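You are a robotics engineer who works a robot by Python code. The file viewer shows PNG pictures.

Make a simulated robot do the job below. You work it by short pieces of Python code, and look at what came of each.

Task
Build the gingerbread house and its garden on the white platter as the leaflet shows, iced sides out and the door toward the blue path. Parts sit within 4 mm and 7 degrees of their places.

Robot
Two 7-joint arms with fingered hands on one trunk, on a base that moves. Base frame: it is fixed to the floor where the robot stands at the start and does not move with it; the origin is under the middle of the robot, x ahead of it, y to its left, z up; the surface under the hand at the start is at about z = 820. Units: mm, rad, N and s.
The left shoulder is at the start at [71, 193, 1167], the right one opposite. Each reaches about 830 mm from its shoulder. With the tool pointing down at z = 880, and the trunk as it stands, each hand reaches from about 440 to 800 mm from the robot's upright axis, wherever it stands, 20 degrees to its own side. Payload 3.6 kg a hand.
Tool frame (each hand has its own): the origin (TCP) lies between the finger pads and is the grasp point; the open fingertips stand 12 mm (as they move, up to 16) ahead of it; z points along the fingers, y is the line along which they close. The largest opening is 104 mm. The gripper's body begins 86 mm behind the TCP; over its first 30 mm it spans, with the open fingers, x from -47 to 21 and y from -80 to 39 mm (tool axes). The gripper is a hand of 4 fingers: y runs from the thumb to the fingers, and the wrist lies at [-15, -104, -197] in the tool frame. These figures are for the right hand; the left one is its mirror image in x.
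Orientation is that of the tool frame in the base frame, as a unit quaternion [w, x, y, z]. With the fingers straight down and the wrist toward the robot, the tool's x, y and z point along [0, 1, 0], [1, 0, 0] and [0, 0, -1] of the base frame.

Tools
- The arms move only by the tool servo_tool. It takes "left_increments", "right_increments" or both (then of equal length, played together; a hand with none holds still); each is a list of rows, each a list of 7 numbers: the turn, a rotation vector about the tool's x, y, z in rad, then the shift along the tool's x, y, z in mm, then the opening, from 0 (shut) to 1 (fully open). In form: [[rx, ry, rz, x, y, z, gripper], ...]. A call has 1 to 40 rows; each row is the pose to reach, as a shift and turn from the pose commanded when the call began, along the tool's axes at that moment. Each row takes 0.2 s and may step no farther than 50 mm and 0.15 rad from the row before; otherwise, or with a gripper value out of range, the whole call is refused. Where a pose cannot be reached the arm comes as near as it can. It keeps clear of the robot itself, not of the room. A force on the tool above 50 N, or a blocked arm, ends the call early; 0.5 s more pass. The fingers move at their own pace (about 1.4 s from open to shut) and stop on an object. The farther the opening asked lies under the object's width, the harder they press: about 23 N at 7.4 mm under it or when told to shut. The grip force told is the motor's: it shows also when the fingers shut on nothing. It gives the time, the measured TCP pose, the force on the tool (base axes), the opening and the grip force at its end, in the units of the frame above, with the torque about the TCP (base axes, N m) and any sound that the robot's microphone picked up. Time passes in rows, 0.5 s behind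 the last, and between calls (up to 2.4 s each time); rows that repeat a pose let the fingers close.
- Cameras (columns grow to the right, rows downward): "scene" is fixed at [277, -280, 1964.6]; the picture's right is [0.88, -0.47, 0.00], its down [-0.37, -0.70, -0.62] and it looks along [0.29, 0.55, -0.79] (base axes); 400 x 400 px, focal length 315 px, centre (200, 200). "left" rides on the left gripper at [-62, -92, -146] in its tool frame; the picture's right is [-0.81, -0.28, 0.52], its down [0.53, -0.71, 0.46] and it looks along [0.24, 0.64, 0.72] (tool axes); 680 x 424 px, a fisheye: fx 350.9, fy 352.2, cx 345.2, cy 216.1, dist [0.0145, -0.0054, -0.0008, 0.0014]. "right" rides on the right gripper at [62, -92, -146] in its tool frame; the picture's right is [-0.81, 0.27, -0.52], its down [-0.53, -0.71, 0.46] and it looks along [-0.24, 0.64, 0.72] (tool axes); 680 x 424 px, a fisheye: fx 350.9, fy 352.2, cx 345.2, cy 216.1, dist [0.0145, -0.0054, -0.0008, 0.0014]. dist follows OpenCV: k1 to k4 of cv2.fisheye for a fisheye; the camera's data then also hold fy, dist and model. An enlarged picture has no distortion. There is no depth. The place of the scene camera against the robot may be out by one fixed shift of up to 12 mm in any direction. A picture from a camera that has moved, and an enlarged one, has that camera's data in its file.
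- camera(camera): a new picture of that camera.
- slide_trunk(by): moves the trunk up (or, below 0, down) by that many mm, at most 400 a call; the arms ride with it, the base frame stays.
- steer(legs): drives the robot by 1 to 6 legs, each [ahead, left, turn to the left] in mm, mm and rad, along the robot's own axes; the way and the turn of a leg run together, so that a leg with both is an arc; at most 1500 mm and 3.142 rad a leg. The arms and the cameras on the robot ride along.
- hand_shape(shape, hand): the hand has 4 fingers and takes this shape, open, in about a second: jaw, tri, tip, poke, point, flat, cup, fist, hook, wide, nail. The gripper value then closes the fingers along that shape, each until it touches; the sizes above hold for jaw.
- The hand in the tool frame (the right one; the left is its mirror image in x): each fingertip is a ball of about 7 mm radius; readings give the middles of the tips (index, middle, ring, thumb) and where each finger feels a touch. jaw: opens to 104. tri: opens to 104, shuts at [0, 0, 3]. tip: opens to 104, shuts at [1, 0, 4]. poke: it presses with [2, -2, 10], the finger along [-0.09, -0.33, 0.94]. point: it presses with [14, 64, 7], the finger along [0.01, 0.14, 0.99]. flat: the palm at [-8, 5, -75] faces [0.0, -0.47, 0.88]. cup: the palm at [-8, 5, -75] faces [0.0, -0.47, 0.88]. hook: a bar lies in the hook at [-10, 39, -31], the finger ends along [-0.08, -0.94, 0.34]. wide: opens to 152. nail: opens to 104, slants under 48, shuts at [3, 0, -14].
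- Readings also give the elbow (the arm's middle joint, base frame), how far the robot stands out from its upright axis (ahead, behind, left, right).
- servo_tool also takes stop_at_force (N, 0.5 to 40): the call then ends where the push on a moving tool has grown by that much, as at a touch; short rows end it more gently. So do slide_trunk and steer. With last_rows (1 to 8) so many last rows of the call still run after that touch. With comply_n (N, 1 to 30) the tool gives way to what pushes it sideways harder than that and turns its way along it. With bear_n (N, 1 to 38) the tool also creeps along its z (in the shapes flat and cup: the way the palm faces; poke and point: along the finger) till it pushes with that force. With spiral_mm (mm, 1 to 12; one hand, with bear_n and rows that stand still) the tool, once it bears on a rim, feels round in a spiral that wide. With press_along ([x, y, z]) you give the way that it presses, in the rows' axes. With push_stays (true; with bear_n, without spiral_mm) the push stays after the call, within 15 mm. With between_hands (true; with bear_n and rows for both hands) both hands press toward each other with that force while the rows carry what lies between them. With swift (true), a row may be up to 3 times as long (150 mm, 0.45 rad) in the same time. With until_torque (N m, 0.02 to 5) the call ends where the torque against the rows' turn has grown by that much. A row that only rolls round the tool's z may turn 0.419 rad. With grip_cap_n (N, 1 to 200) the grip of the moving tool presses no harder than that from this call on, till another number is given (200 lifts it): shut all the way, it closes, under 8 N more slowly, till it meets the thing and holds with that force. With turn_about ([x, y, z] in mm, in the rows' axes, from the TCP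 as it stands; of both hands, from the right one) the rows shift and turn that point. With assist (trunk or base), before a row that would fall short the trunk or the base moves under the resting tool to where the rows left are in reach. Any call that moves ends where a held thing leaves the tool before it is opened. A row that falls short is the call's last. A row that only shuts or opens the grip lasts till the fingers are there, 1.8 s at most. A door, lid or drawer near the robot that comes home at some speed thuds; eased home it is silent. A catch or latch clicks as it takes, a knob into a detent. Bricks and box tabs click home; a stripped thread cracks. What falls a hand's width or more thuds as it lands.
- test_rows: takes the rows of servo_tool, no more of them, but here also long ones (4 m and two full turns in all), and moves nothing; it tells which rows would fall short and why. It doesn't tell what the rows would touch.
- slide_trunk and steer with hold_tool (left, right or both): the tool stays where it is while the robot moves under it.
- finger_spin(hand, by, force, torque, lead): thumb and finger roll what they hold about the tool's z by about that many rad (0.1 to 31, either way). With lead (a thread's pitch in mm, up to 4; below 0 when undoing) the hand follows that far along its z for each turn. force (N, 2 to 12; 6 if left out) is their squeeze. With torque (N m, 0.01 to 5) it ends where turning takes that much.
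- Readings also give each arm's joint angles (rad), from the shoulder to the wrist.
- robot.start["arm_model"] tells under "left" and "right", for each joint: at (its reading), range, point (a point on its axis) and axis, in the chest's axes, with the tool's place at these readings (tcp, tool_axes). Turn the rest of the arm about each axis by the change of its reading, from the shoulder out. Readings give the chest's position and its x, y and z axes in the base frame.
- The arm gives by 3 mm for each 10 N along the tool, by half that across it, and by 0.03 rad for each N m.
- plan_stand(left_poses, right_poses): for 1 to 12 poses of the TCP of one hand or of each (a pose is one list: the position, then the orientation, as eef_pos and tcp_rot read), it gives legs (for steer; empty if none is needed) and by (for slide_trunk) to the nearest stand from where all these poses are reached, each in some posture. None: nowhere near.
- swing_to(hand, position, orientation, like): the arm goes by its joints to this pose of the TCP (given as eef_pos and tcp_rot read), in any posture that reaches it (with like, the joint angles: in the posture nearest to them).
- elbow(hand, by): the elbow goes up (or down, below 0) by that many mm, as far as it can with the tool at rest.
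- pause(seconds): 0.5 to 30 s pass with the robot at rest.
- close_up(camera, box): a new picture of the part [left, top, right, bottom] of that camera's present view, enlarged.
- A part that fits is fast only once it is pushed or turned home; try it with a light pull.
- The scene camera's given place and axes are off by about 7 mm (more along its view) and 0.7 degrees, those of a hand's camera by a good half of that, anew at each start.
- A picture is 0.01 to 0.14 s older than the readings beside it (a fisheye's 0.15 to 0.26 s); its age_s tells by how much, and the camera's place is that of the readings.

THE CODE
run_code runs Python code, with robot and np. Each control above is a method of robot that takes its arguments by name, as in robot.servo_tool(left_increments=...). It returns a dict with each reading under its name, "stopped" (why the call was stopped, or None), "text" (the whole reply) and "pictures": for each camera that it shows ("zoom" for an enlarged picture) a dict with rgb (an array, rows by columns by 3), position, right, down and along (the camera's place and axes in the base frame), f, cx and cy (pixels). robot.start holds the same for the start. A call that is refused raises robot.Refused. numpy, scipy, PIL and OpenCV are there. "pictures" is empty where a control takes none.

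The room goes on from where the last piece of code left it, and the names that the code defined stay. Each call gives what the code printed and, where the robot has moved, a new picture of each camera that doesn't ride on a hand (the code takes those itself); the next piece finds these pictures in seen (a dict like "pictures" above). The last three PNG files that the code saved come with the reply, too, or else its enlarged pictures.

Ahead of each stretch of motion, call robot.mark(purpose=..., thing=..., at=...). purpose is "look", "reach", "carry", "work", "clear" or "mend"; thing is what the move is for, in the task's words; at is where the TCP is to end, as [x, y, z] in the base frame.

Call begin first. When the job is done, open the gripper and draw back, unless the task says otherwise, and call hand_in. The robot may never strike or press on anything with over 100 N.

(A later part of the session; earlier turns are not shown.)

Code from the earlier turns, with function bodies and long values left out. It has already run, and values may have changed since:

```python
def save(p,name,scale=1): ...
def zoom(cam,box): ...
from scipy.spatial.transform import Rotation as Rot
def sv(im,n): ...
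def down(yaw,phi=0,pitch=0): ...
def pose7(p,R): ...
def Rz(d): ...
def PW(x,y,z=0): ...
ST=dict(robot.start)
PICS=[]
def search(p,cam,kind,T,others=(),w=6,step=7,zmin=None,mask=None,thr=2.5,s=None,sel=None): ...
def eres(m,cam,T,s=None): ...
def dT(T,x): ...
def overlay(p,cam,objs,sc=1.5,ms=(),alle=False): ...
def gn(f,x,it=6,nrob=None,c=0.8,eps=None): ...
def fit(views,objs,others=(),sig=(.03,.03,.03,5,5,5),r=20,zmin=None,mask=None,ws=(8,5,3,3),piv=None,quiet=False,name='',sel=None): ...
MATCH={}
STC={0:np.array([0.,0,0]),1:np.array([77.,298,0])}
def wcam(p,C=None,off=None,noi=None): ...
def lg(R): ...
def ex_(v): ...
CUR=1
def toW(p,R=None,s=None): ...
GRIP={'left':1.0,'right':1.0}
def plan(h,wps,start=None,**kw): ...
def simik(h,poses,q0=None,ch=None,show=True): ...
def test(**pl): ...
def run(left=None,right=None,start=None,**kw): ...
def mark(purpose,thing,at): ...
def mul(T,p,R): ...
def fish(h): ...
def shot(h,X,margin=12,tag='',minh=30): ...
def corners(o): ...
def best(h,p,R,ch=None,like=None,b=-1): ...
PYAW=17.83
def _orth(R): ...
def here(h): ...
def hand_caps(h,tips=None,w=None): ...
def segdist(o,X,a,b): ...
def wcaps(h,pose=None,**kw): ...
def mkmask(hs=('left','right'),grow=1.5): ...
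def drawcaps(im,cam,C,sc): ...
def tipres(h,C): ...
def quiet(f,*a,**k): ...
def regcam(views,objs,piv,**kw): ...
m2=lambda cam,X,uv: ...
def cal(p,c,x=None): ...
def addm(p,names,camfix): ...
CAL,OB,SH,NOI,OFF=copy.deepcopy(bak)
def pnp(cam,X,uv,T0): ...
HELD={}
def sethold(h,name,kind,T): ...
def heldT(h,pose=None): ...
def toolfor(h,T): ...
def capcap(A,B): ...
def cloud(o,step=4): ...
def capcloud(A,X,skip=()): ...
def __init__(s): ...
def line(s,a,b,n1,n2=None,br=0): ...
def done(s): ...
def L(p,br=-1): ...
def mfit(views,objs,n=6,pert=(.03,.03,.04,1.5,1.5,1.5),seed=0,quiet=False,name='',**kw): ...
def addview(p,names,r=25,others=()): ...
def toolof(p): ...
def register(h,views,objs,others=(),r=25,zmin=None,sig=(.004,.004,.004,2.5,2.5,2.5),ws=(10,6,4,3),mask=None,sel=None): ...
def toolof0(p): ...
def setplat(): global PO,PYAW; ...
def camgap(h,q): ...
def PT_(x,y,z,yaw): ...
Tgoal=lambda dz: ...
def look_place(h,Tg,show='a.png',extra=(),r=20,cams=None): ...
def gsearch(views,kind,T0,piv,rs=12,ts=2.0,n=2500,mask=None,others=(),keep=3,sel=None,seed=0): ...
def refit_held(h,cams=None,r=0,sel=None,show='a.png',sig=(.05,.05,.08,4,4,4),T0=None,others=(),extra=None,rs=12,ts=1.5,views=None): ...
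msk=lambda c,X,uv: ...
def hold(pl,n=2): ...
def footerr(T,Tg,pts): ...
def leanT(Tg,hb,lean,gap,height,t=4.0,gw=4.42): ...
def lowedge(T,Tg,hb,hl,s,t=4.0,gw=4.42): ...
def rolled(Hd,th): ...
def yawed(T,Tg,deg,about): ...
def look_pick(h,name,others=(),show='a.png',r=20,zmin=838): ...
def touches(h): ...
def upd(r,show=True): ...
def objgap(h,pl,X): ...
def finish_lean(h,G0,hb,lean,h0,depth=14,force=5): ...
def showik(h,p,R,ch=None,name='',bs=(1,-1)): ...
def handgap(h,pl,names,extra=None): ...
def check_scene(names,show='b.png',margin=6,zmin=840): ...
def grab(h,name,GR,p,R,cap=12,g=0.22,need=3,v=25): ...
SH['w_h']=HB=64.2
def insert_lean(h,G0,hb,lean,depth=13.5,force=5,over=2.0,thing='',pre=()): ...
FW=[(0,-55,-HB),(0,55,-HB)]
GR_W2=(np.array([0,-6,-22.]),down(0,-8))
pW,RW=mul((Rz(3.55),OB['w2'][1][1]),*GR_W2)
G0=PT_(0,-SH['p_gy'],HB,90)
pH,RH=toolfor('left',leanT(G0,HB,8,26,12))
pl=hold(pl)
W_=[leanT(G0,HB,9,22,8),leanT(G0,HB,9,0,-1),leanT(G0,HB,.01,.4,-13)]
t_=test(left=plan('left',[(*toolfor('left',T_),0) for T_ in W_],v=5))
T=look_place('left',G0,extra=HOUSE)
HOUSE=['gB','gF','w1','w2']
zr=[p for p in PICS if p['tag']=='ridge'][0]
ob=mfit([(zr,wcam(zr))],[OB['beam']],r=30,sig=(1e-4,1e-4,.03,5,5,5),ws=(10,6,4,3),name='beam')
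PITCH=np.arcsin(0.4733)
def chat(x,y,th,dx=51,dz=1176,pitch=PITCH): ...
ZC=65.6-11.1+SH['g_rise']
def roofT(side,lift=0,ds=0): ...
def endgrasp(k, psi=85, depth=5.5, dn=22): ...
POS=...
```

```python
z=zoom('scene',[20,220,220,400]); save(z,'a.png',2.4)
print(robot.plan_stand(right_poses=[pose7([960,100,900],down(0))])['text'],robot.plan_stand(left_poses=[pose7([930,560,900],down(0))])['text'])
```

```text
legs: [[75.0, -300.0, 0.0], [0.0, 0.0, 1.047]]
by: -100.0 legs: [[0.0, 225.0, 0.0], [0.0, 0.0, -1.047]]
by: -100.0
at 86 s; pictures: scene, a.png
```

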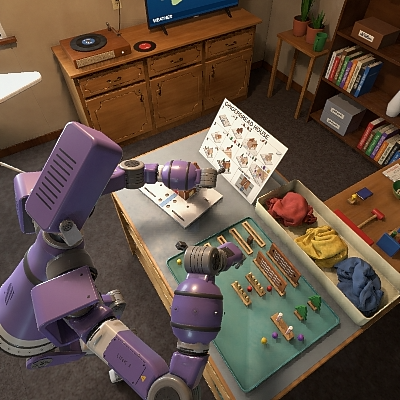

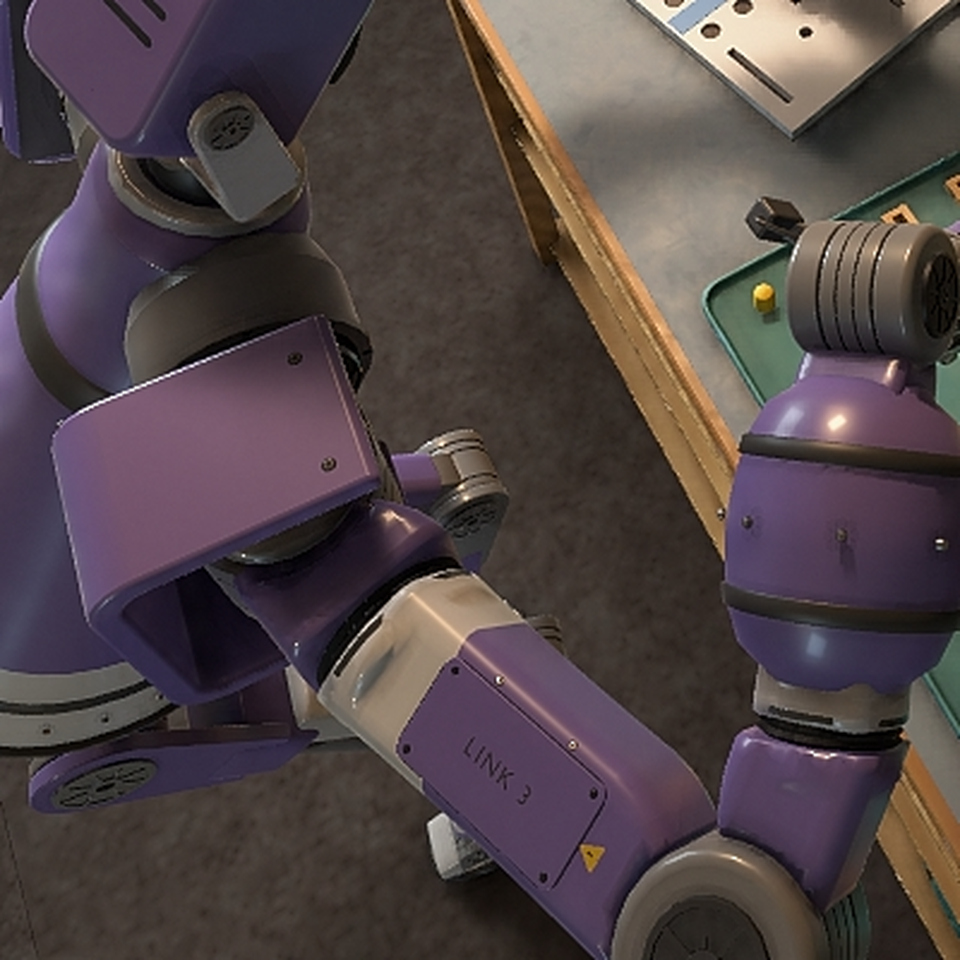

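```python
for x,y,th in[(95,215,0),(90,205,0),(100,200,0)]:
    POS['L place']=mul(roofT(1),*endgrasp(-1,90,6,40)); POS['R place']=mul(roofT(-1),*endgrasp(1,90,6,40))
    print((x,y,th),{k:'%.2f/%.0f'%best('left',*v,ch=chat(x,y,th))[1:] for k,v in POS.items() if k[0] in'bLR'},'r2 right','%.2f/%.0f'%best('right',*POS['r2 top'],ch=chat(x,y,th),b=1)[1:])
HELD.pop('left'); p,R=here('left')
pl=[(p,R,0.25)]+plan('left',[(p+Rz(PYAW)@[0,-3,60],R,0.3,15),(p+Rz(PYAW)@[0,-45,110],R,0.3,40),(np.array([560,300,990.]),down(8),0.42)],start=(p,R,0.25))
plr=plan('right',[(np.array([540,-170,1050.]),down(5),0.3)],n=len(pl))
simik('left',pl); simik('right',plr); print(handgap('left',pl,HOUSE))
mark('reach','ridge beam',OB['beam'][1][1])
r=run(left=pl,right=plr)
zs=check_scene(HOUSE)
```

```text
(95, 215, 0) {'beam pick': '0.22/431', 'beam place': '0.60/574', 'beam hover': '0.56/574', 'R place': '0.22/348', 'L place': '0.40/346'} r2 right 0.59/558
(90, 205, 0) {'beam pick': '0.25/426', 'beam place': '0.56/584', 'beam hover': '0.51/584', 'R place': '0.25/352', 'L place': '0.44/355'} r2 right 0.57/563
(100, 200, 0) {'beam pick': '0.24/417', 'beam place': '0.57/578', 'beam hover': '0.53/578', 'R place': '0.24/344', 'L place': '0.42/352'} r2 right 0.64/554
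left n 21 err 0.0 0.000 margin 0.17 step 0.45 elbow z>=1119 q [ 2.29  0.4  -1.74  2.05  1.09 -1.55  1.82] elbow [ 439.  586. 1230.] wrist [ 454.  300. 1187.] ext 362
right n 21 err 4.0 0.102 margin 0.03 step 0.08 elbow z>=1175 q [ 1.78  1.63 -1.05  1.77 -1.55  1.16 -2.97] elbow [ 156. -207. 1179.] wrist [ 437. -194. 1247.] ext 425
[-1, 8, 12, 36, 63, 71, 73, 77, 84, 92, 102, 113, 125, 138, 152, 167, 183, 198, 211, 218, 221]
t 90.1 rows 21 stopped: None right hand out of reach, approached as far as the arm can: row 19 (row 19: joint 7 at its end (1 is at the shoulder); short by 12.0 mm and 0.0 rad) | left joints allow a turn about the tool's z of: [4.189, -1.571] | right joints allow a turn about the tool's z of: [1.396, 0.0]
left pos [566.61 309.5  987.18] F [-0.3, 0.2, 0.2] T [0.02, 0.01, 0.0] w 42.5 gf 0.1 q [ 2.4   0.37 -1.87  2.03  1.15 -1.47  1.92] elb [432.9, 579.1, 1259.9]
   off target [ 6.61  9.5  -2.82] [ 0.22 -0.34  4.17]
right pos [ 539.59 -151.92 1053.21] F [0.2, 0.3, -0.6] T [-0.04, 0.01, 0.03] w 32.0 gf 0.2 q [ 1.84  1.62 -1.1   1.83 -1.58  1.17 -3.01] elb [158.3, -206.1, 1181.0]
   off target [-0.41 18.08  3.21] [-0.22 -0.01  0.46]
fit gB scene n 89 of 103 med 0.32 inl 0.91 rot [-0.01 -0.13 -0.  ] t [ 0.25 -0.31 -0.05] sd [0.16 0.52 0.16] [0.38 0.47 0.45]
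fit gF scene n 154 of 171 med 0.28 inl 0.92 rot [-0.03 -0.13 -0.03] t [-0.31  0.35  0.03] sd [0.16 0.32 0.15] [0.23 0.44 0.46]
fit w1 scene n 41 of 45 med 0.54 inl 0.98 rot [-0.   -0.11  0.  ] t [-0.01 -0.31 -0.07] sd [0.17 0.72 0.17] [0.64 0.5  0.46]
fit w2 scene n 88 of 107 med 0.98 inl 0.50 rot [-0.05  1.21 -0.05] t [ 0.14 -1.76 -0.32] sd [0.17 0.64 0.16] [0.54 0.44 0.47]
at 90 s; pictures: scene, b.png
```

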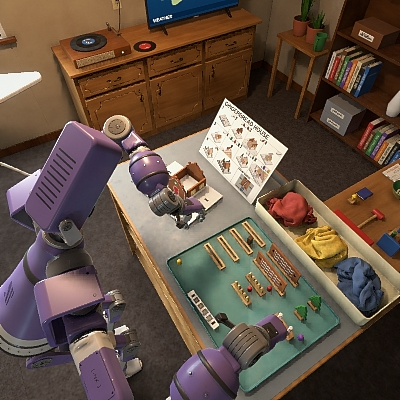

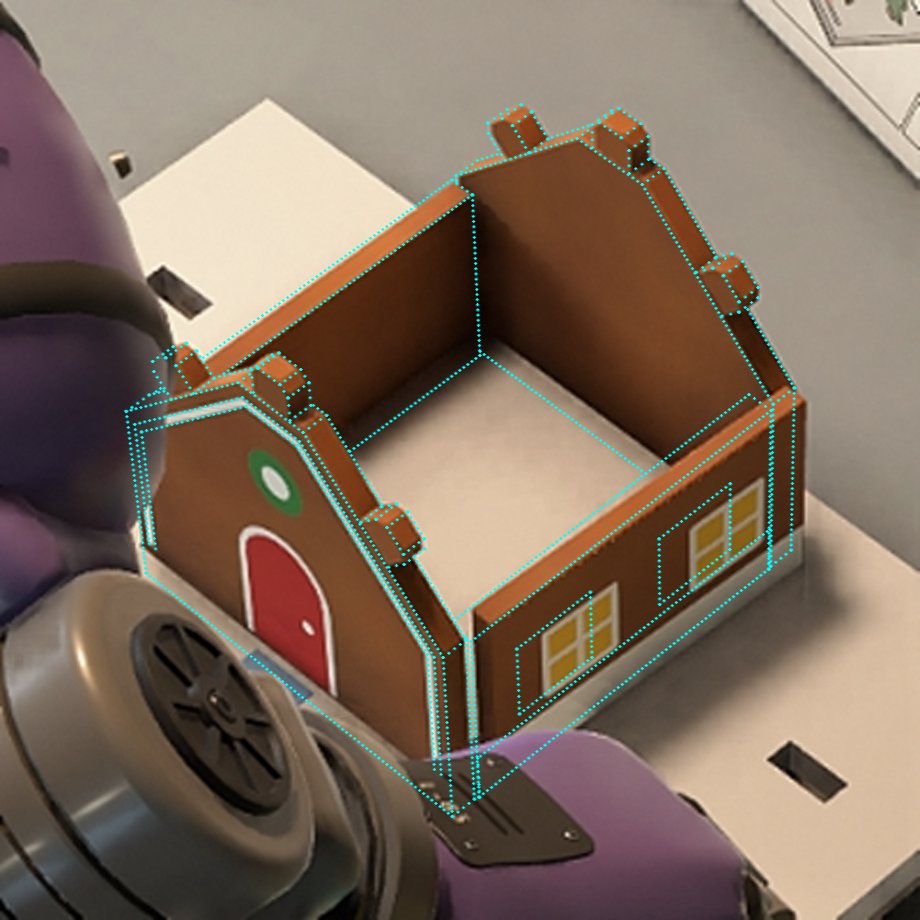

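```python
T0=PT_(0,-65,HB,90); OB['w2']=('wall',T0)
zs=shot('scene',corners(OB['w2']),margin=6,minh=15); oth=[OB[n] for n in('gB','gF')]
ob=mfit([(zs,wcam(zs))],[OB['w2']],others=[],r=25,sig=(.002,.002,.05,4,4,.05),pert=(0,0,.03,1.5,1.5,0),ws=(10,6,4,3),name='w2',mask=mkmask()); OB['w2']=ob[0]
print((ob[0][1][1]-G0[1])@G0[0],np.degrees(lg(G0[0].T@ob[0][1][0])))
sv(overlay(zs,wcam(zs),[OB[n] for n in HOUSE]+[OB['plat']],2.3),'a.png')
f=fish('left'); sv(overlay(f,wcam(f),[OB[n] for n in HOUSE],1.4),'b.png')
```

```text
fit w2 n 206 of 208 med 0.34 inl 0.80 rot [-0.   -0.01 -0.  ] t [-0.01  0.    0.  ] sd [0.1  0.11 0.16] [0.18 0.13 0.05]
[-9.85 -1.41  0.  ] [-0.03  0.03 -2.32]
at 90 s; pictures: a.png, b.png
```

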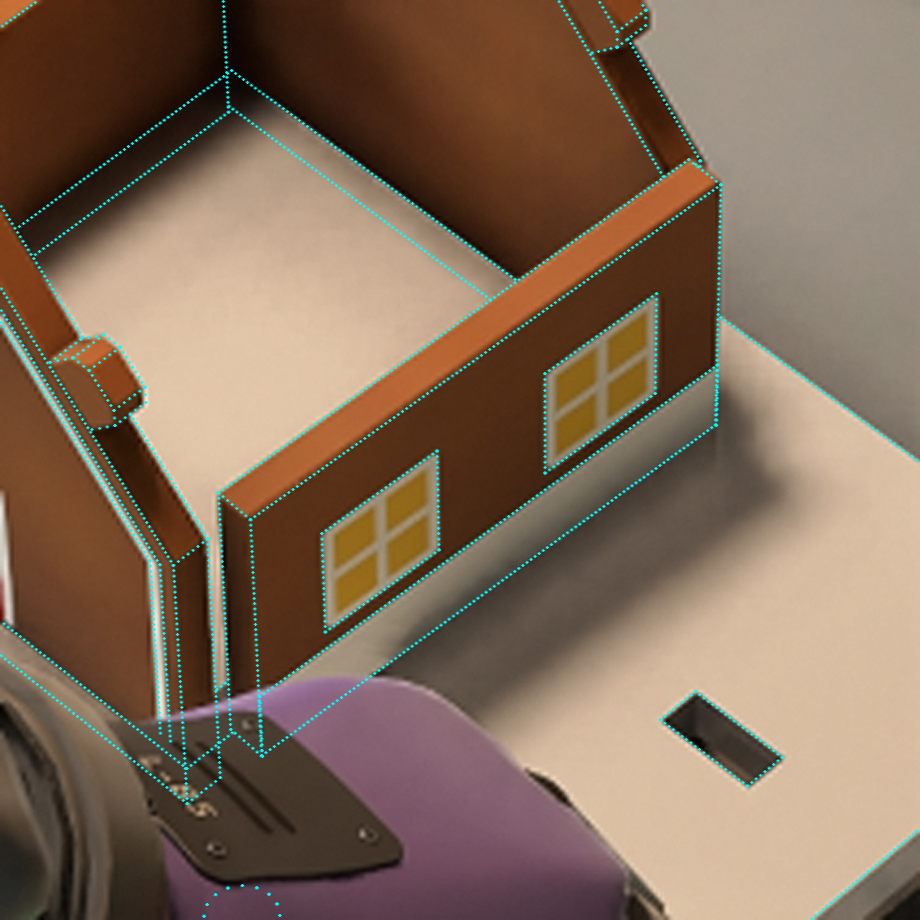

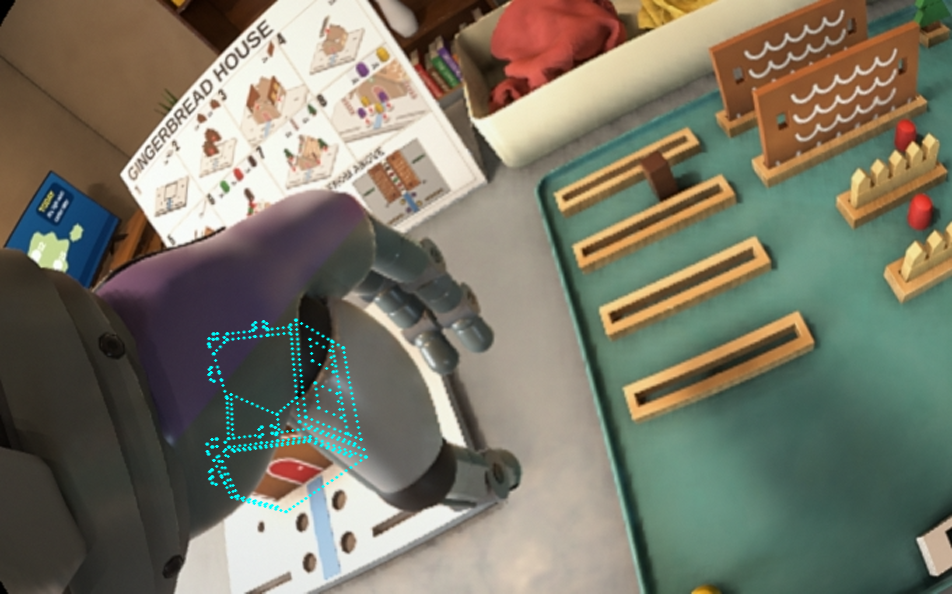

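```python
GR_W2=(np.array([0,-3,-22.]),down(0,-4))
pW,RW=mul(OB['w2'][1],*GR_W2)
pl=hold(plan('left',[(pW+[0,-15,85],RW,0.27,35),(pW+[0,0,45],RW,0.27)],w=0.13),1)
simik('left',pl); print(handgap('left',pl+[(pW,RW,.25)],HOUSE)); t_=test(left=pl+[(pW,RW,.25)]); assert 'every row' in t_
mark('mend','right side wall (came out of its groove)',pW)
r=run(left=pl)
v=shot('left',[PW(x,y) for x in(-100,76) for y in(-150,0)],tag='plat'); register('left',[v],[OB['plat']],others=[OB[n] for n in HOUSE]); print(here('left')[0]-pl[-1][0])
z=shot('left',corners(OB['w2'])); ob=fit([(z,wcam(z))],[OB['w2']],r=8,mask=mkmask(),sig=(.002,.002,.02,1.5,1.5,.05),name='w2'); sv(overlay(z,wcam(z),[OB[n] for n in HOUSE],1.3),'a.png')
```

```text
left n 17 err 0.0 0.000 margin 0.22 step 0.14 elbow z>=1187 q [ 2.17  0.3  -2.01  0.96  1.43 -1.77  2.47] elbow [ 451.  560. 1187.] wrist [ 699.  426. 1120.] ext 559
[201, 186, 167, 149, 132, 116, 101, 88, 76, 66, 57, 52, 50, 34, 20, 17, 17, 3]
every row is in reach
t 93.7 rows 17 stopped: None left joints allow a turn about the tool's z of: [2.269, -0.349]
left pos [696.79 532.7  923.13] F [0.9, 0.2, 0.2] T [0.0, -0.02, 0.01] w 27.8 gf 0.0 q [ 2.14  0.32 -1.94  0.98  1.38 -1.8   2.47] elb [452.8, 564.5, 1177.5]
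   off target [-2.73 -1.31 -1.5 ] [-0.34  0.4   0.21]
register left n 160 inl 0.99 hand is off its reading by [ 2.26 -0.28 -0.29] [ 0.01 -0.04 -0.1 ]
[-0.48 -1.59 -1.79]
fit w2 n 202 of 232 med 0.18 inl 0.86 rot [ 0.05  0.   -0.02] t [ 0.28  0.56 -0.  ] sd [0.08 0.1  0.1 ] [0.14 0.08 0.05]
at 94 s; pictures: scene, a.png
```

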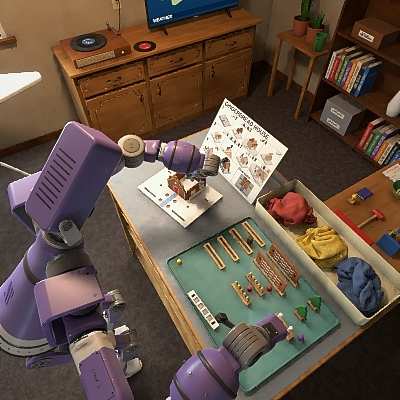

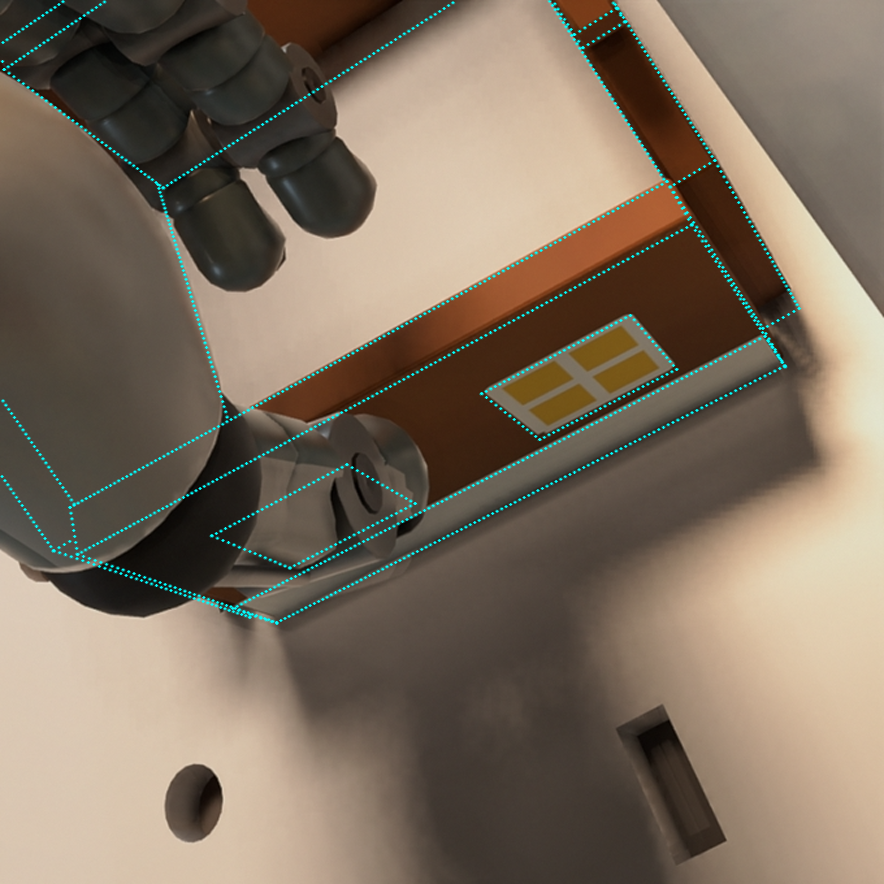

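```python
OB['w2']=ob[0]; pW,RW=mul(OB['w2'][1],*GR_W2)
grab('left','w2',GR_W2,pW,RW,v=20)
pH,RH=toolfor('left',leanT(G0,HB,6,21,5))
pl=hold(plan('left',[(pW+[0,0,4],RW,0,2),(pH,RH,0)],start=(pW,RW,0),v=6,w=0.05,acc=1,dec=1))
r=run(left=pl,start={'left':(pW,RW)})
look_place.sel=None; H3=['gB','gF','w1']
T=look_place('left',G0,extra=H3); lowedge(T,G0,HB,55,1)
```

```text
t 96.5 rows 6 stopped: None left_touch: [[-9.0, 1.4, 3.7], [8.4, 2.6, 2.8], -, [0.4, -6.4, 2.8]] | left joints allow a turn about the tool's z of: [2.094, -0.349]
left pos [698.75 534.08 879.04] F [0.8, -0.4, 0.1] T [0.0, 0.02, 0.0] w 4.2 gf 11.9 q [ 2.08  0.29 -1.99  0.93  1.38 -1.72  2.49] elb [453.8, 558.6, 1159.9]
   off target [-1.06 -0.5  -0.59] [0.04 0.27 0.2 ]
[[-8.7, 6.0, 4.8], [9.5, 8.1, 2.7], [25.3, -6.8, -58.1], [-0.4, -11.4, 3.6]]
t 97.8 rows 6 stopped: None left_mean force: [-0.32, 0.16, -0.2] | left_touch: [[-7.3, 1.3, 4.5], [8.2, 2.4, 3.1], -, [0.4, -7.0, 3.3]] | right_mean force: [0.37, -0.03, 0.08] | left joints allow a turn about the tool's z of: [2.269, -0.524]
left pos [699.64 528.07 884.52] F [-0.7, 0.4, -0.4] T [0.01, 0.01, -0.01] w 2.4 gf 11.3 q [ 2.09  0.35 -1.93  0.98  1.41 -1.7   2.53] elb [446.5, 570.5, 1161.0]
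   off target [-0.39  0.37 -0.29] [ 0.13  0.12 -0.06]
register left n 322 inl 0.93 hand is off its reading by [ 0.89  0.55 -0.4 ] [ 0.05 -0.05 -0.06]
fit held w2 n 170 of 191 med 0.13 inl 0.86 rot [ 0.02 -0.   -0.  ] t [ 0.   -0.04  0.08] sd [0.25 0.25 0.14] [0.2  0.42 0.84]
   in tool [  1.53  -1.91 -23.27] turned in hand by [0.71 0.75 5.39] world [697.4  528.09 907.3 ] [  0.19   6.15 102.05]
ERR pos [-14.97  -0.6    5.68] rot [ 0.49  6.13 -5.57]
low edge: gap to wall [27.61 16.9 ] along -0.11 height [5.43 5.8 ] lean 6.1
at 98 s; pictures: scene, a.png
```

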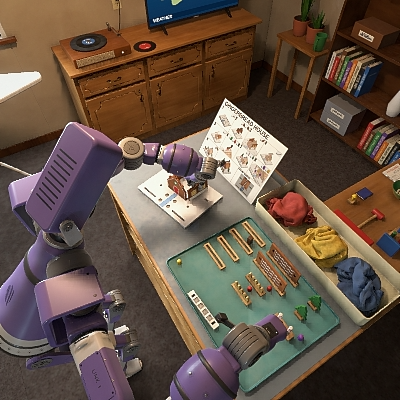

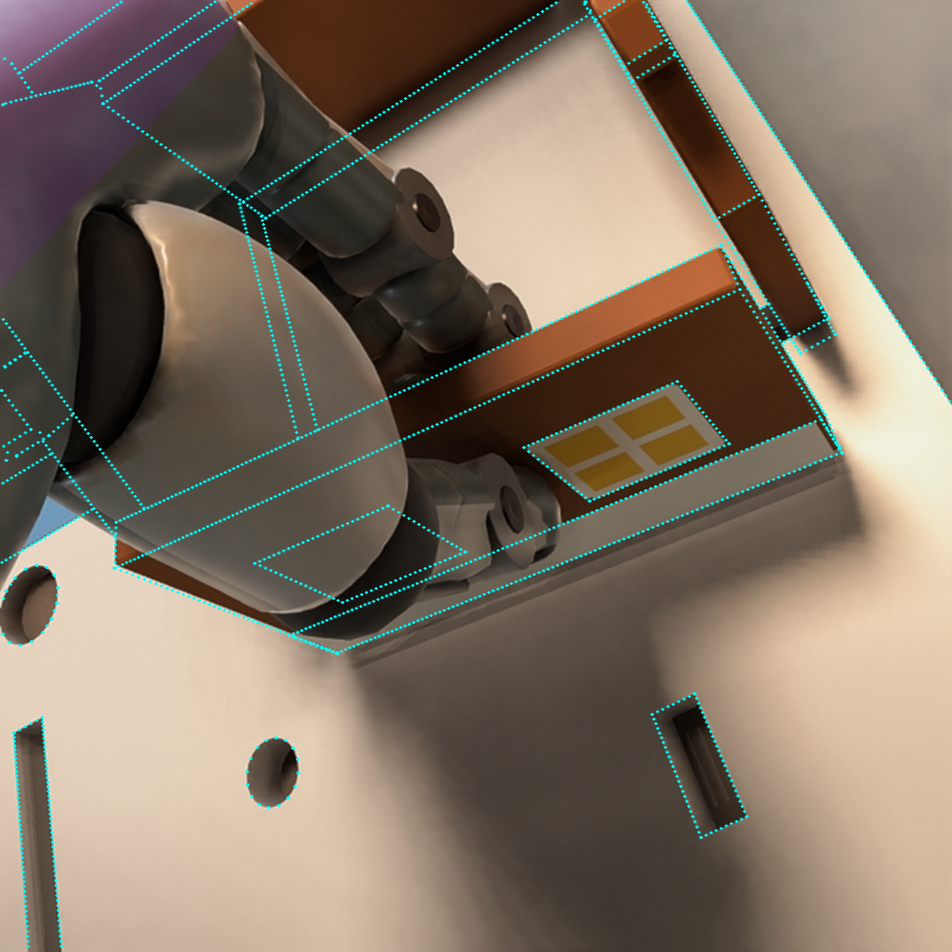

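```python
W_=[leanT(G0,HB,8,21,5),leanT(G0,HB,9,0,-1),leanT(G0,HB,.01,.4,-13)]
t_=test(left=plan('left',[(*toolfor('left',T_),0) for T_ in W_],v=5)); assert 'every row' in t_
_mark=mark
def mark(purpose,thing,at): _mark('mend' if mark.mend else purpose,thing,at)
mark.mend=True
r=insert_lean('left',G0,HB,9,thing='right side wall into its groove',pre=[leanT(G0,HB,8,21,5)],over=2)
look_place.sel=lambda e:e[:,2].max()>-52
T=look_place('left',G0,extra=H3); print(footerr(T,G0,FW))
```

```text
every row is in reach
t 101.4 rows 16 stopped: None left_touch: [[-9.4, 1.2, 4.2], [9.2, 1.4, 3.0], -, [-1.5, -7.1, 3.8]] | left joints allow a turn about the tool's z of: [2.269, -0.349]
left pos [694.03 544.41 867.01] F [-0.3, -0.8, 2.8] T [0.0, 0.0, -0.02] w 2.6 gf 11.8 q [ 2.03  0.29 -1.95  0.86  1.38 -1.75  2.58] elb [452.5, 555.3, 1144.7]
   off target [-0.64 -1.01  1.94] [-0.15 -0.38  0.24]
register left n 227 inl 0.96 hand is off its reading by [1.07 0.18 0.02] [ 0.01 -0.07 -0.06]
fit held w2 n 126 of 149 med 0.14 inl 0.77 rot [ 0.09  0.01 -0.03] t [ 0.05 -0.15  0.23] sd [0.41 0.3  0.29] [0.36 0.71 1.2 ]
   in tool [  0.03  -2.67 -24.29] turned in hand by [-0.48  1.28 -0.28] world [694.13 541.28 891.23] [  0.93  -0.06 108.11]
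ERR pos [ -1.41  -1.49 -10.39] rot [ 0.93 -0.05  0.5 ]
[[ -0.88  -0.43 -11.28]
 [ -1.84  -0.45  -9.49]]
at 101 s; pictures: scene, a.png
```

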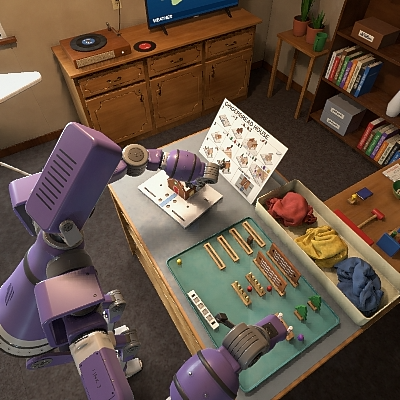

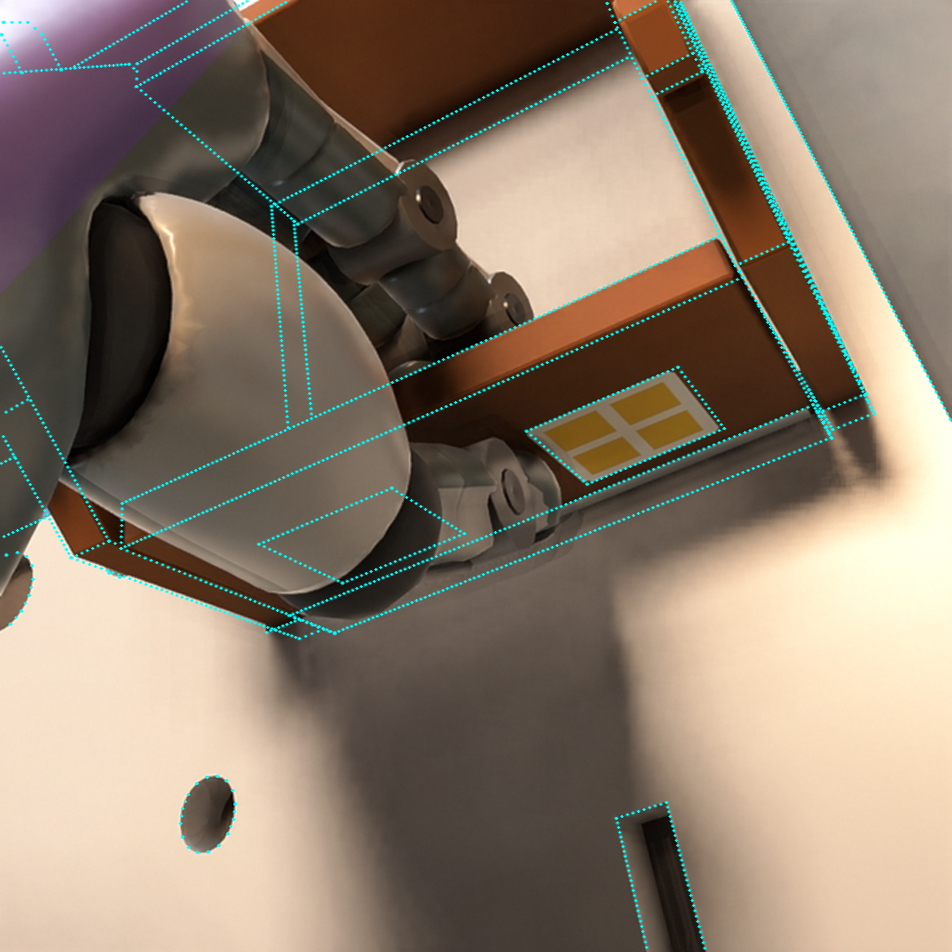

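```python
def release(h,g=0.26):
    r=upd(robot.servo_tool(**{h+'_increments':[[0,0,0,0,0,0,g]]})); GRIP[h]=g
    print('released: w',ST[h+'_gripper_width'],'touch',ST.get(h+'_touch'),'F',ST[h+'_contact_force']); HELD.pop(h,None)
    assert ST[h+'_gripper_width']>104*g-6
mark.mend=False; mark('clear','right side wall',here('left')[0]+[0,0,60])
release('left'); OB['w2']=('wall',PT_(0,-SH['p_gy'],HB-11,90)); p,R=here('left')
pl=plan('left',[(p+Rz(PYAW)@[0,-2,60],R,0.3,15),(p+Rz(PYAW)@[0,-45,100],R,0.3,40),(np.array([560,280,970.]),down(8),0.42)],w=0.13)
mark('reach','ridge beam',OB['beam'][1][1])
r=run(left=pl)
zs=check_scene(HOUSE)
```

```text
released: w 26.6 touch None F [0.0, 0.2, -0.2]
t 107.9 rows 20 stopped: None left joints allow a turn about the tool's z of: [4.189, -1.571]
left pos [559.26 280.56 969.01] F [0.5, 0.6, 0.5] T [-0.01, -0.03, 0.04] w 42.4 gf 0.1 q [ 2.41  0.29 -1.91  2.01  1.14 -1.42  1.93] elb [439.7, 553.8, 1256.3]
   off target [-0.74  0.56 -0.99] [0.36 0.04 0.24]
fit gB scene n 103 of 103 med 0.33 inl 0.92 rot [-0.01 -0.24  0.  ] t [ 0.32 -0.33 -0.05] sd [0.16 0.38 0.16] [0.31 0.46 0.45]
fit gF scene n 155 of 192 med 0.28 inl 0.92 rot [-0.03 -0.01 -0.  ] t [-0.37  0.34  0.03] sd [0.17 0.29 0.16] [0.23 0.45 0.46]
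fit w1 scene n 39 of 45 med 0.62 inl 0.97 rot [-0.01 -0.08  0.  ] t [ 0.02 -0.31 -0.07] sd [0.17 0.77 0.17] [0.68 0.51 0.46]
fit w2 scene n 119 of 119 med 0.24 inl 0.88 rot [-0.04 -0.14 -0.  ] t [-0.44 -0.97 -0.22] sd [0.16 0.48 0.15] [0.4  0.4  0.46]
at 108 s; pictures: scene, b.png
```

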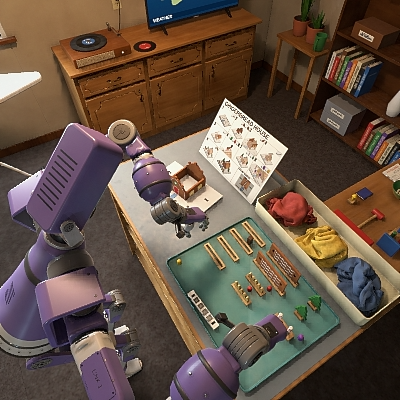

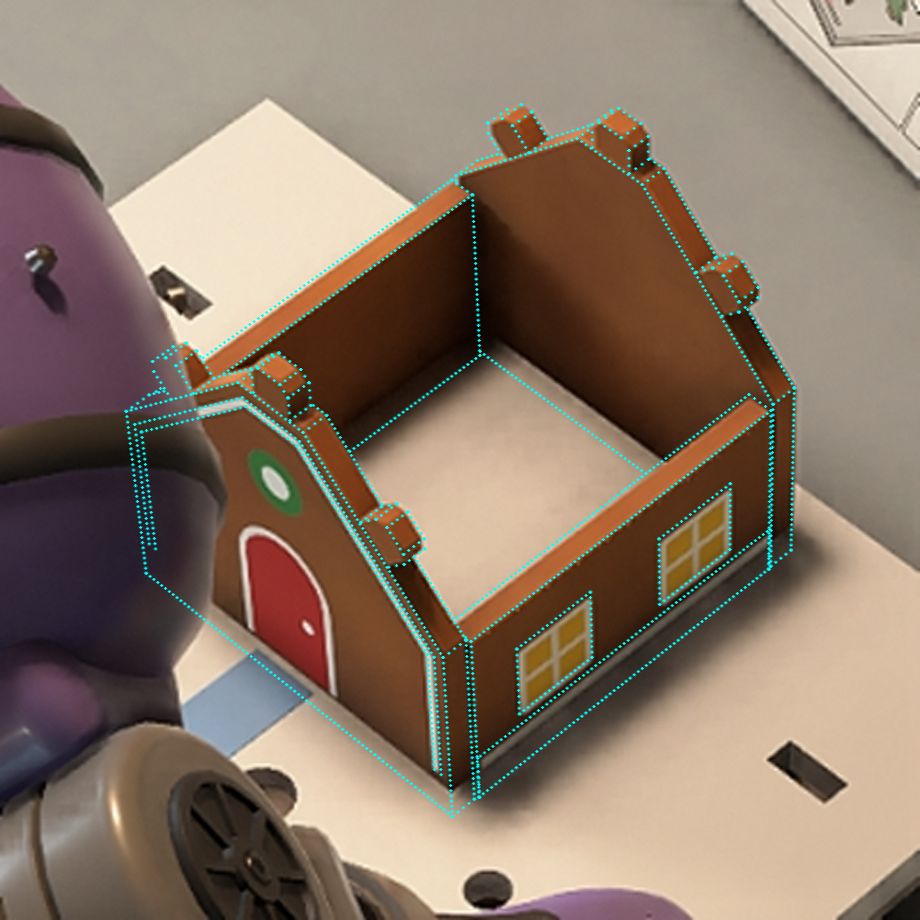

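```python
def drive(legs,**kw):
    global CUR
    r=upd(robot.steer(legs=legs,**kw)); xy=ST['robot x, y, heading']; print('steer',r['stopped'],xy,ST['chest position'],ST['clock'])
    new=max(OFF)+1; c=np.array([xy[0],xy[1],0.]); w=toW(c); OFF[new]=np.array([w[0]-c[0],w[1]-c[1],OFF[CUR][2]]); STC[new]=c; CUR=new; return r
def regstand(views,objs_list,r=40):
    """fits this stand's offset from hand pictures of fixed things"""
    items=[]; mk=mkmask()
    for z,names in zip(views,objs_list):
        zm=None if names[0] in('plat','beam') else 838
        ob=fit([(z,wcam(z))],[OB[n] for n in names],others=[OB[n] for n in HOUSE if n not in names] if names[0]=='plat' else (),zmin=zm,r=r,sig=(.002,.002,.01,6,6,2),ws=(12,8,5,3),mask=mk,name=z['cam']+str(names),piv=np.array(wcam(z)['position']))
        items+=[(z,m,OB[names[i]][1]) for m,cam,i,p in fit.MS]
    ks=list({(z['cam'],z['clock']) for z in views}); o0=OFF[CUR].copy(); n=sum(len(m['ei']) for z,m,T in items)
    def f(x):
        N={k:x[3+6*i:9+6*i] for i,k in enumerate(ks)}
        return np.concatenate([eres(m,wcam(z,off=o0+x[:3],noi=N[(z['cam'],z['clock'])]),T) for z,m,T in items]+[2*x[:3]/[5,5,.006]]+[2*N[k]/[.001,.001,.001,1,1,1] for k in ks])
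    x=np.zeros(3+6*len(ks))
    for c in(20,5,1,.7): x,H_=gn(f,x,it=3,nrob=n,c=c)
    OFF[CUR]=o0+x[:3]
    for i,k in enumerate(ks): NOI[k]=x[3+6*i:9+6*i]
    print('stand offset',OFF[CUR][:2],np.degrees(OFF[CUR][2]),'noise',[NOI[k][3:] for k in ks],'med',np.median(np.abs(f(x)[:n])))
drive([[17,-83,0]])
va=shot('left',np.vstack([corners(OB['r1']),corners(OB['r2'])]),tag='tray'); vb=shot('right',np.vstack([corners(OB['r1']),corners(OB['r2'])]),tag='tray'); vc=shot('right',corners(OB['beam']),tag='beam')
regstand([va,vb],[['r1','r2'],['r1','r2']])
sv(np.hstack([overlay(v,wcam(v),[OB[n] for n in('r1','r2','beam')],1.0) for v in(va,vb)]),'a.png'); save(fish('right'),'b.png',1.5); save(fish('left'),'c.png',1.5)
```

```text
steer None [93.7, 220.4, 0.003] [146.8, 214.9, 1172.4] 109.5
fit left['r1', 'r2'] n 698 of 700 med 0.15 inl 0.97 rot [-0.01 -0.08  0.04] t [-0.45 -0.81 -0.08] sd [0.07 0.06 0.08] [0.32 0.68 0.4 ]
fit right['r1', 'r2'] n 686 of 687 med 0.09 inl 0.99 rot [-0.02 -0.04  0.03] t [ 0.06 -0.91  0.03] sd [0.07 0.07 0.07] [0.55 0.68 0.59]
stand offset [0.24 1.18] -0.039451777027653075 noise [array([-0.17,  0.07, -0.06]), array([ 0.09, -0.08,  0.17])] med 0.12013857657484389
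at 110 s; pictures: scene, a.png, b.png, c.png
```

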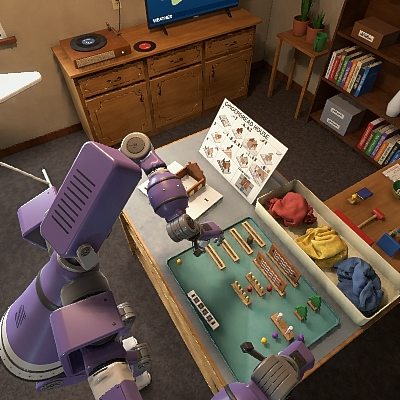

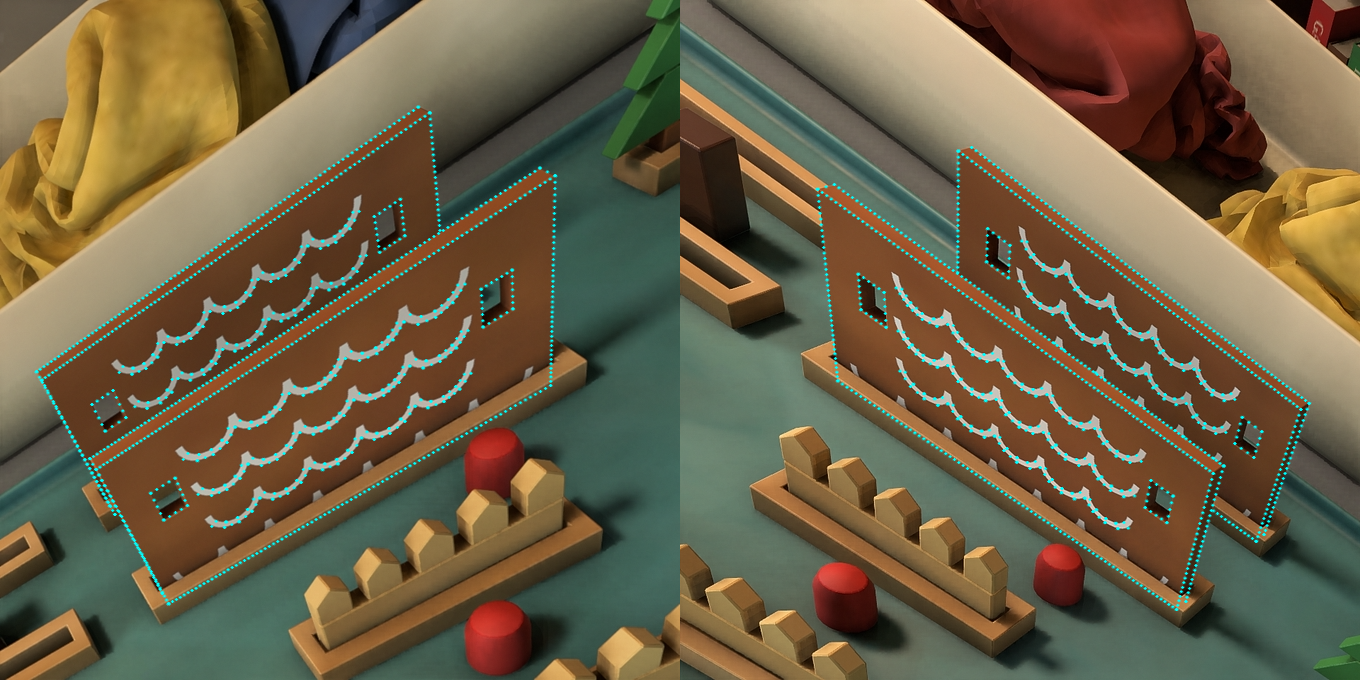

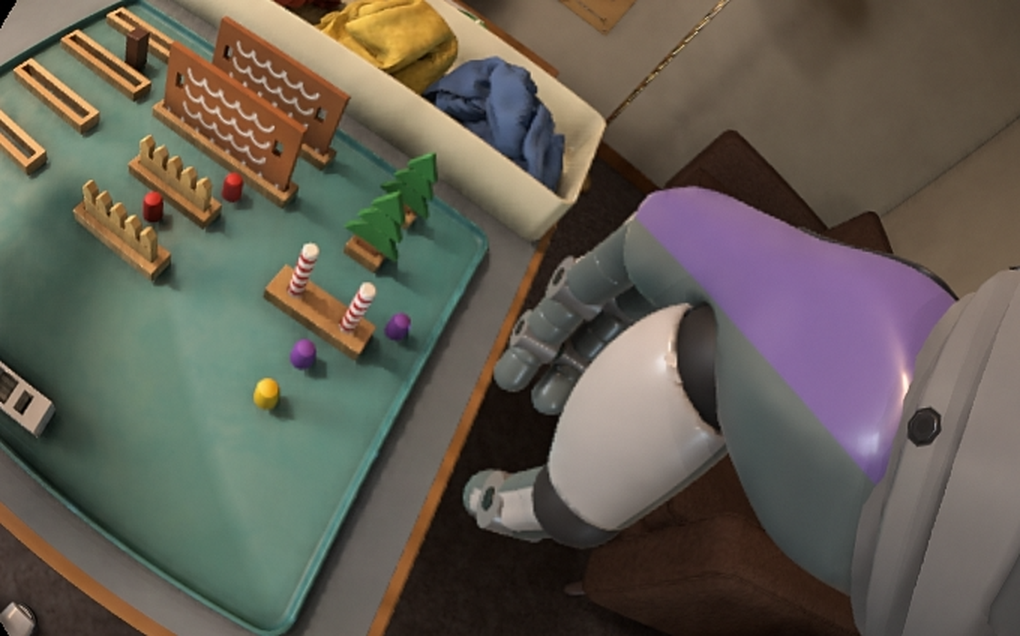

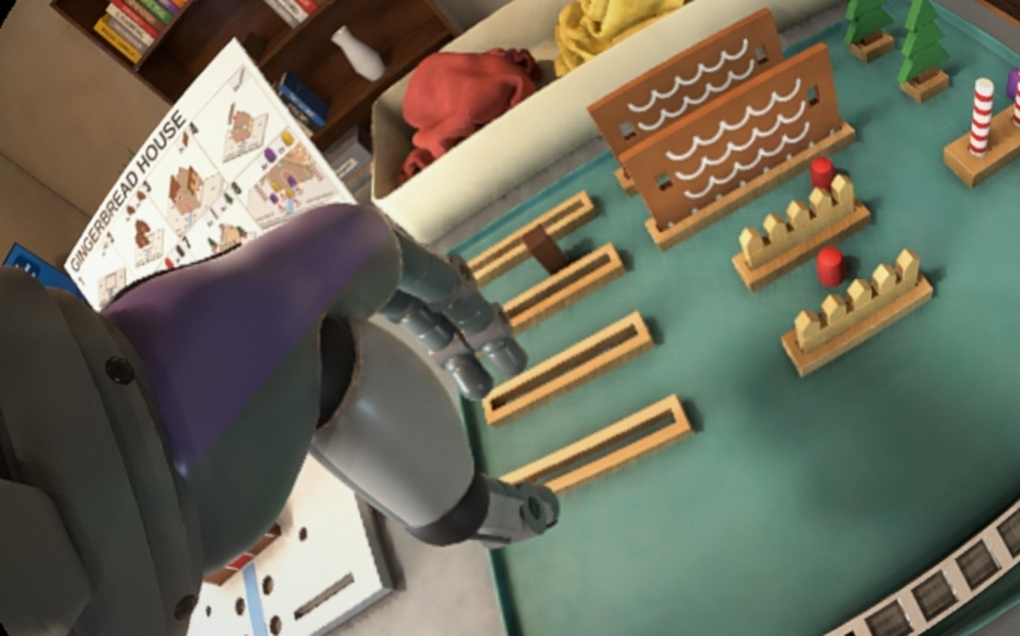

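```python
def box3(c,hx,hy,z0,z1): return [(c[0]+a,c[1]+b,z) for a in(-hx,hx) for b in(-hy,hy) for z in(z0,z1)]
SM={}
for h in('left','right','scene'):
    m=10 if h!='scene' else 2
    SM[h,'fence']=shot(h,box3((660,35),45,50,822,860),margin=m,tag='sm'); SM[h,'tree']=shot(h,box3((795,-118),40,30,822,912),margin=m,tag='sm',minh=20)
    SM[h,'cane']=shot(h,box3((660,-135),70,55,822,890),margin=m,tag='sm'); SM[h,'chim']=shot(h,box3((774,208),15,15,822,862),margin=m,tag='sm',minh=15)
vd=shot('left',corners(OB['beam']),tag='beam'); ve=shot('scene',corners(OB['beam']),margin=4,tag='beam'); SM['scene','y1']=shot('scene',box3((472,260),15,15,822,850),margin=2,minh=15)
vs=[(v,wcam(v)) for v in(zr,vc,vd,ve)]; OB['beam']=('beam',(Rz(7.97),OB['beam'][1][1]))
ob=fit(vs,[OB['beam']],r=10,sig=(1e-4,1e-4,.03,5,5,5),name='beam',sel=lambda e:e[:,2].min()>-1); OB['beam']=ob[0]
for v in(zr,vc,vd,ve): MATCH[[i for i,q in enumerate(PICS) if q is v][0]]=[('beam',search(v,wcam(v),'beam',OB['beam'][1],w=5))]
def shapefit(items,keys,name,free=(0,0,1,1,1,1)):
    """items: [(pic, matches)] of one thing; fits its pose and these sizes"""
    kind,T=OB[name]; n=sum(len(m['ei']) for z,m in items); cams=[wcam(z) for z,m in items]; x0=np.array([SH[k] for k in keys]); fr=np.array(free,bool)
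    def f(x):
        s=dict(SH); s.update(zip(keys,x[6:])); return np.concatenate([eres(m,c,dT(T,x[:6]),s) for (z,m),c in zip(items,cams)]+[x[:6]*np.where(fr,[10,10,10,.1,.1,.1],1e4),(x[6:]-x0)/3])
    x=np.r_[np.zeros(6),x0]
    for c in(3,1,.7): x,H_=gn(f,x,it=3,nrob=n,c=c)
    SH.update({k:float(v) for k,v in zip(keys,x[6:])}); OB[name]=(kind,dT(T,x[:6])); return np.median(np.abs(f(x)[:n]))
bk=[k for k in SH if k.startswith('b_')]
for w in(8,5,3): e=shapefit([(v,search(v,wcam(v),'beam',OB['beam'][1],w=w)) for v in(zr,vc,vd,ve)],bk,'beam')
print(e,{k:round(SH[k],2) for k in bk},OB['beam'][1][1],Rot.from_matrix(OB['beam'][1][0]).as_euler('xyz',degrees=True))
sv(np.hstack([overlay(v,wcam(v),[OB['beam']],700/v['rgb'].shape[0])[:700,:700] for v in(vc,vd)]),'a.png'); sv(overlay(ve,wcam(ve),[OB['beam']],2.3),'b.png')
```

```text
fit beam n 1040 of 1138 med 0.45 inl 0.73 rot [-0.   -0.    0.31] t [-0.93  0.01  2.22] sd [0.01 0.01 0.03] [0.02 0.04 0.08]
0.14063086485644805 {'b_hl': 78.06, 'b_hw': 12.25, 'b_h': 13.53, 'b_s': 60.1, 'b_sa': 4.61, 'b_sb': 7.63, 'b_p': 26.03, 'b_pw': 9.62} [469.7   54.28 836.3 ] [-0.    0.    8.27]
at 110 s; pictures: a.png, b.png
```

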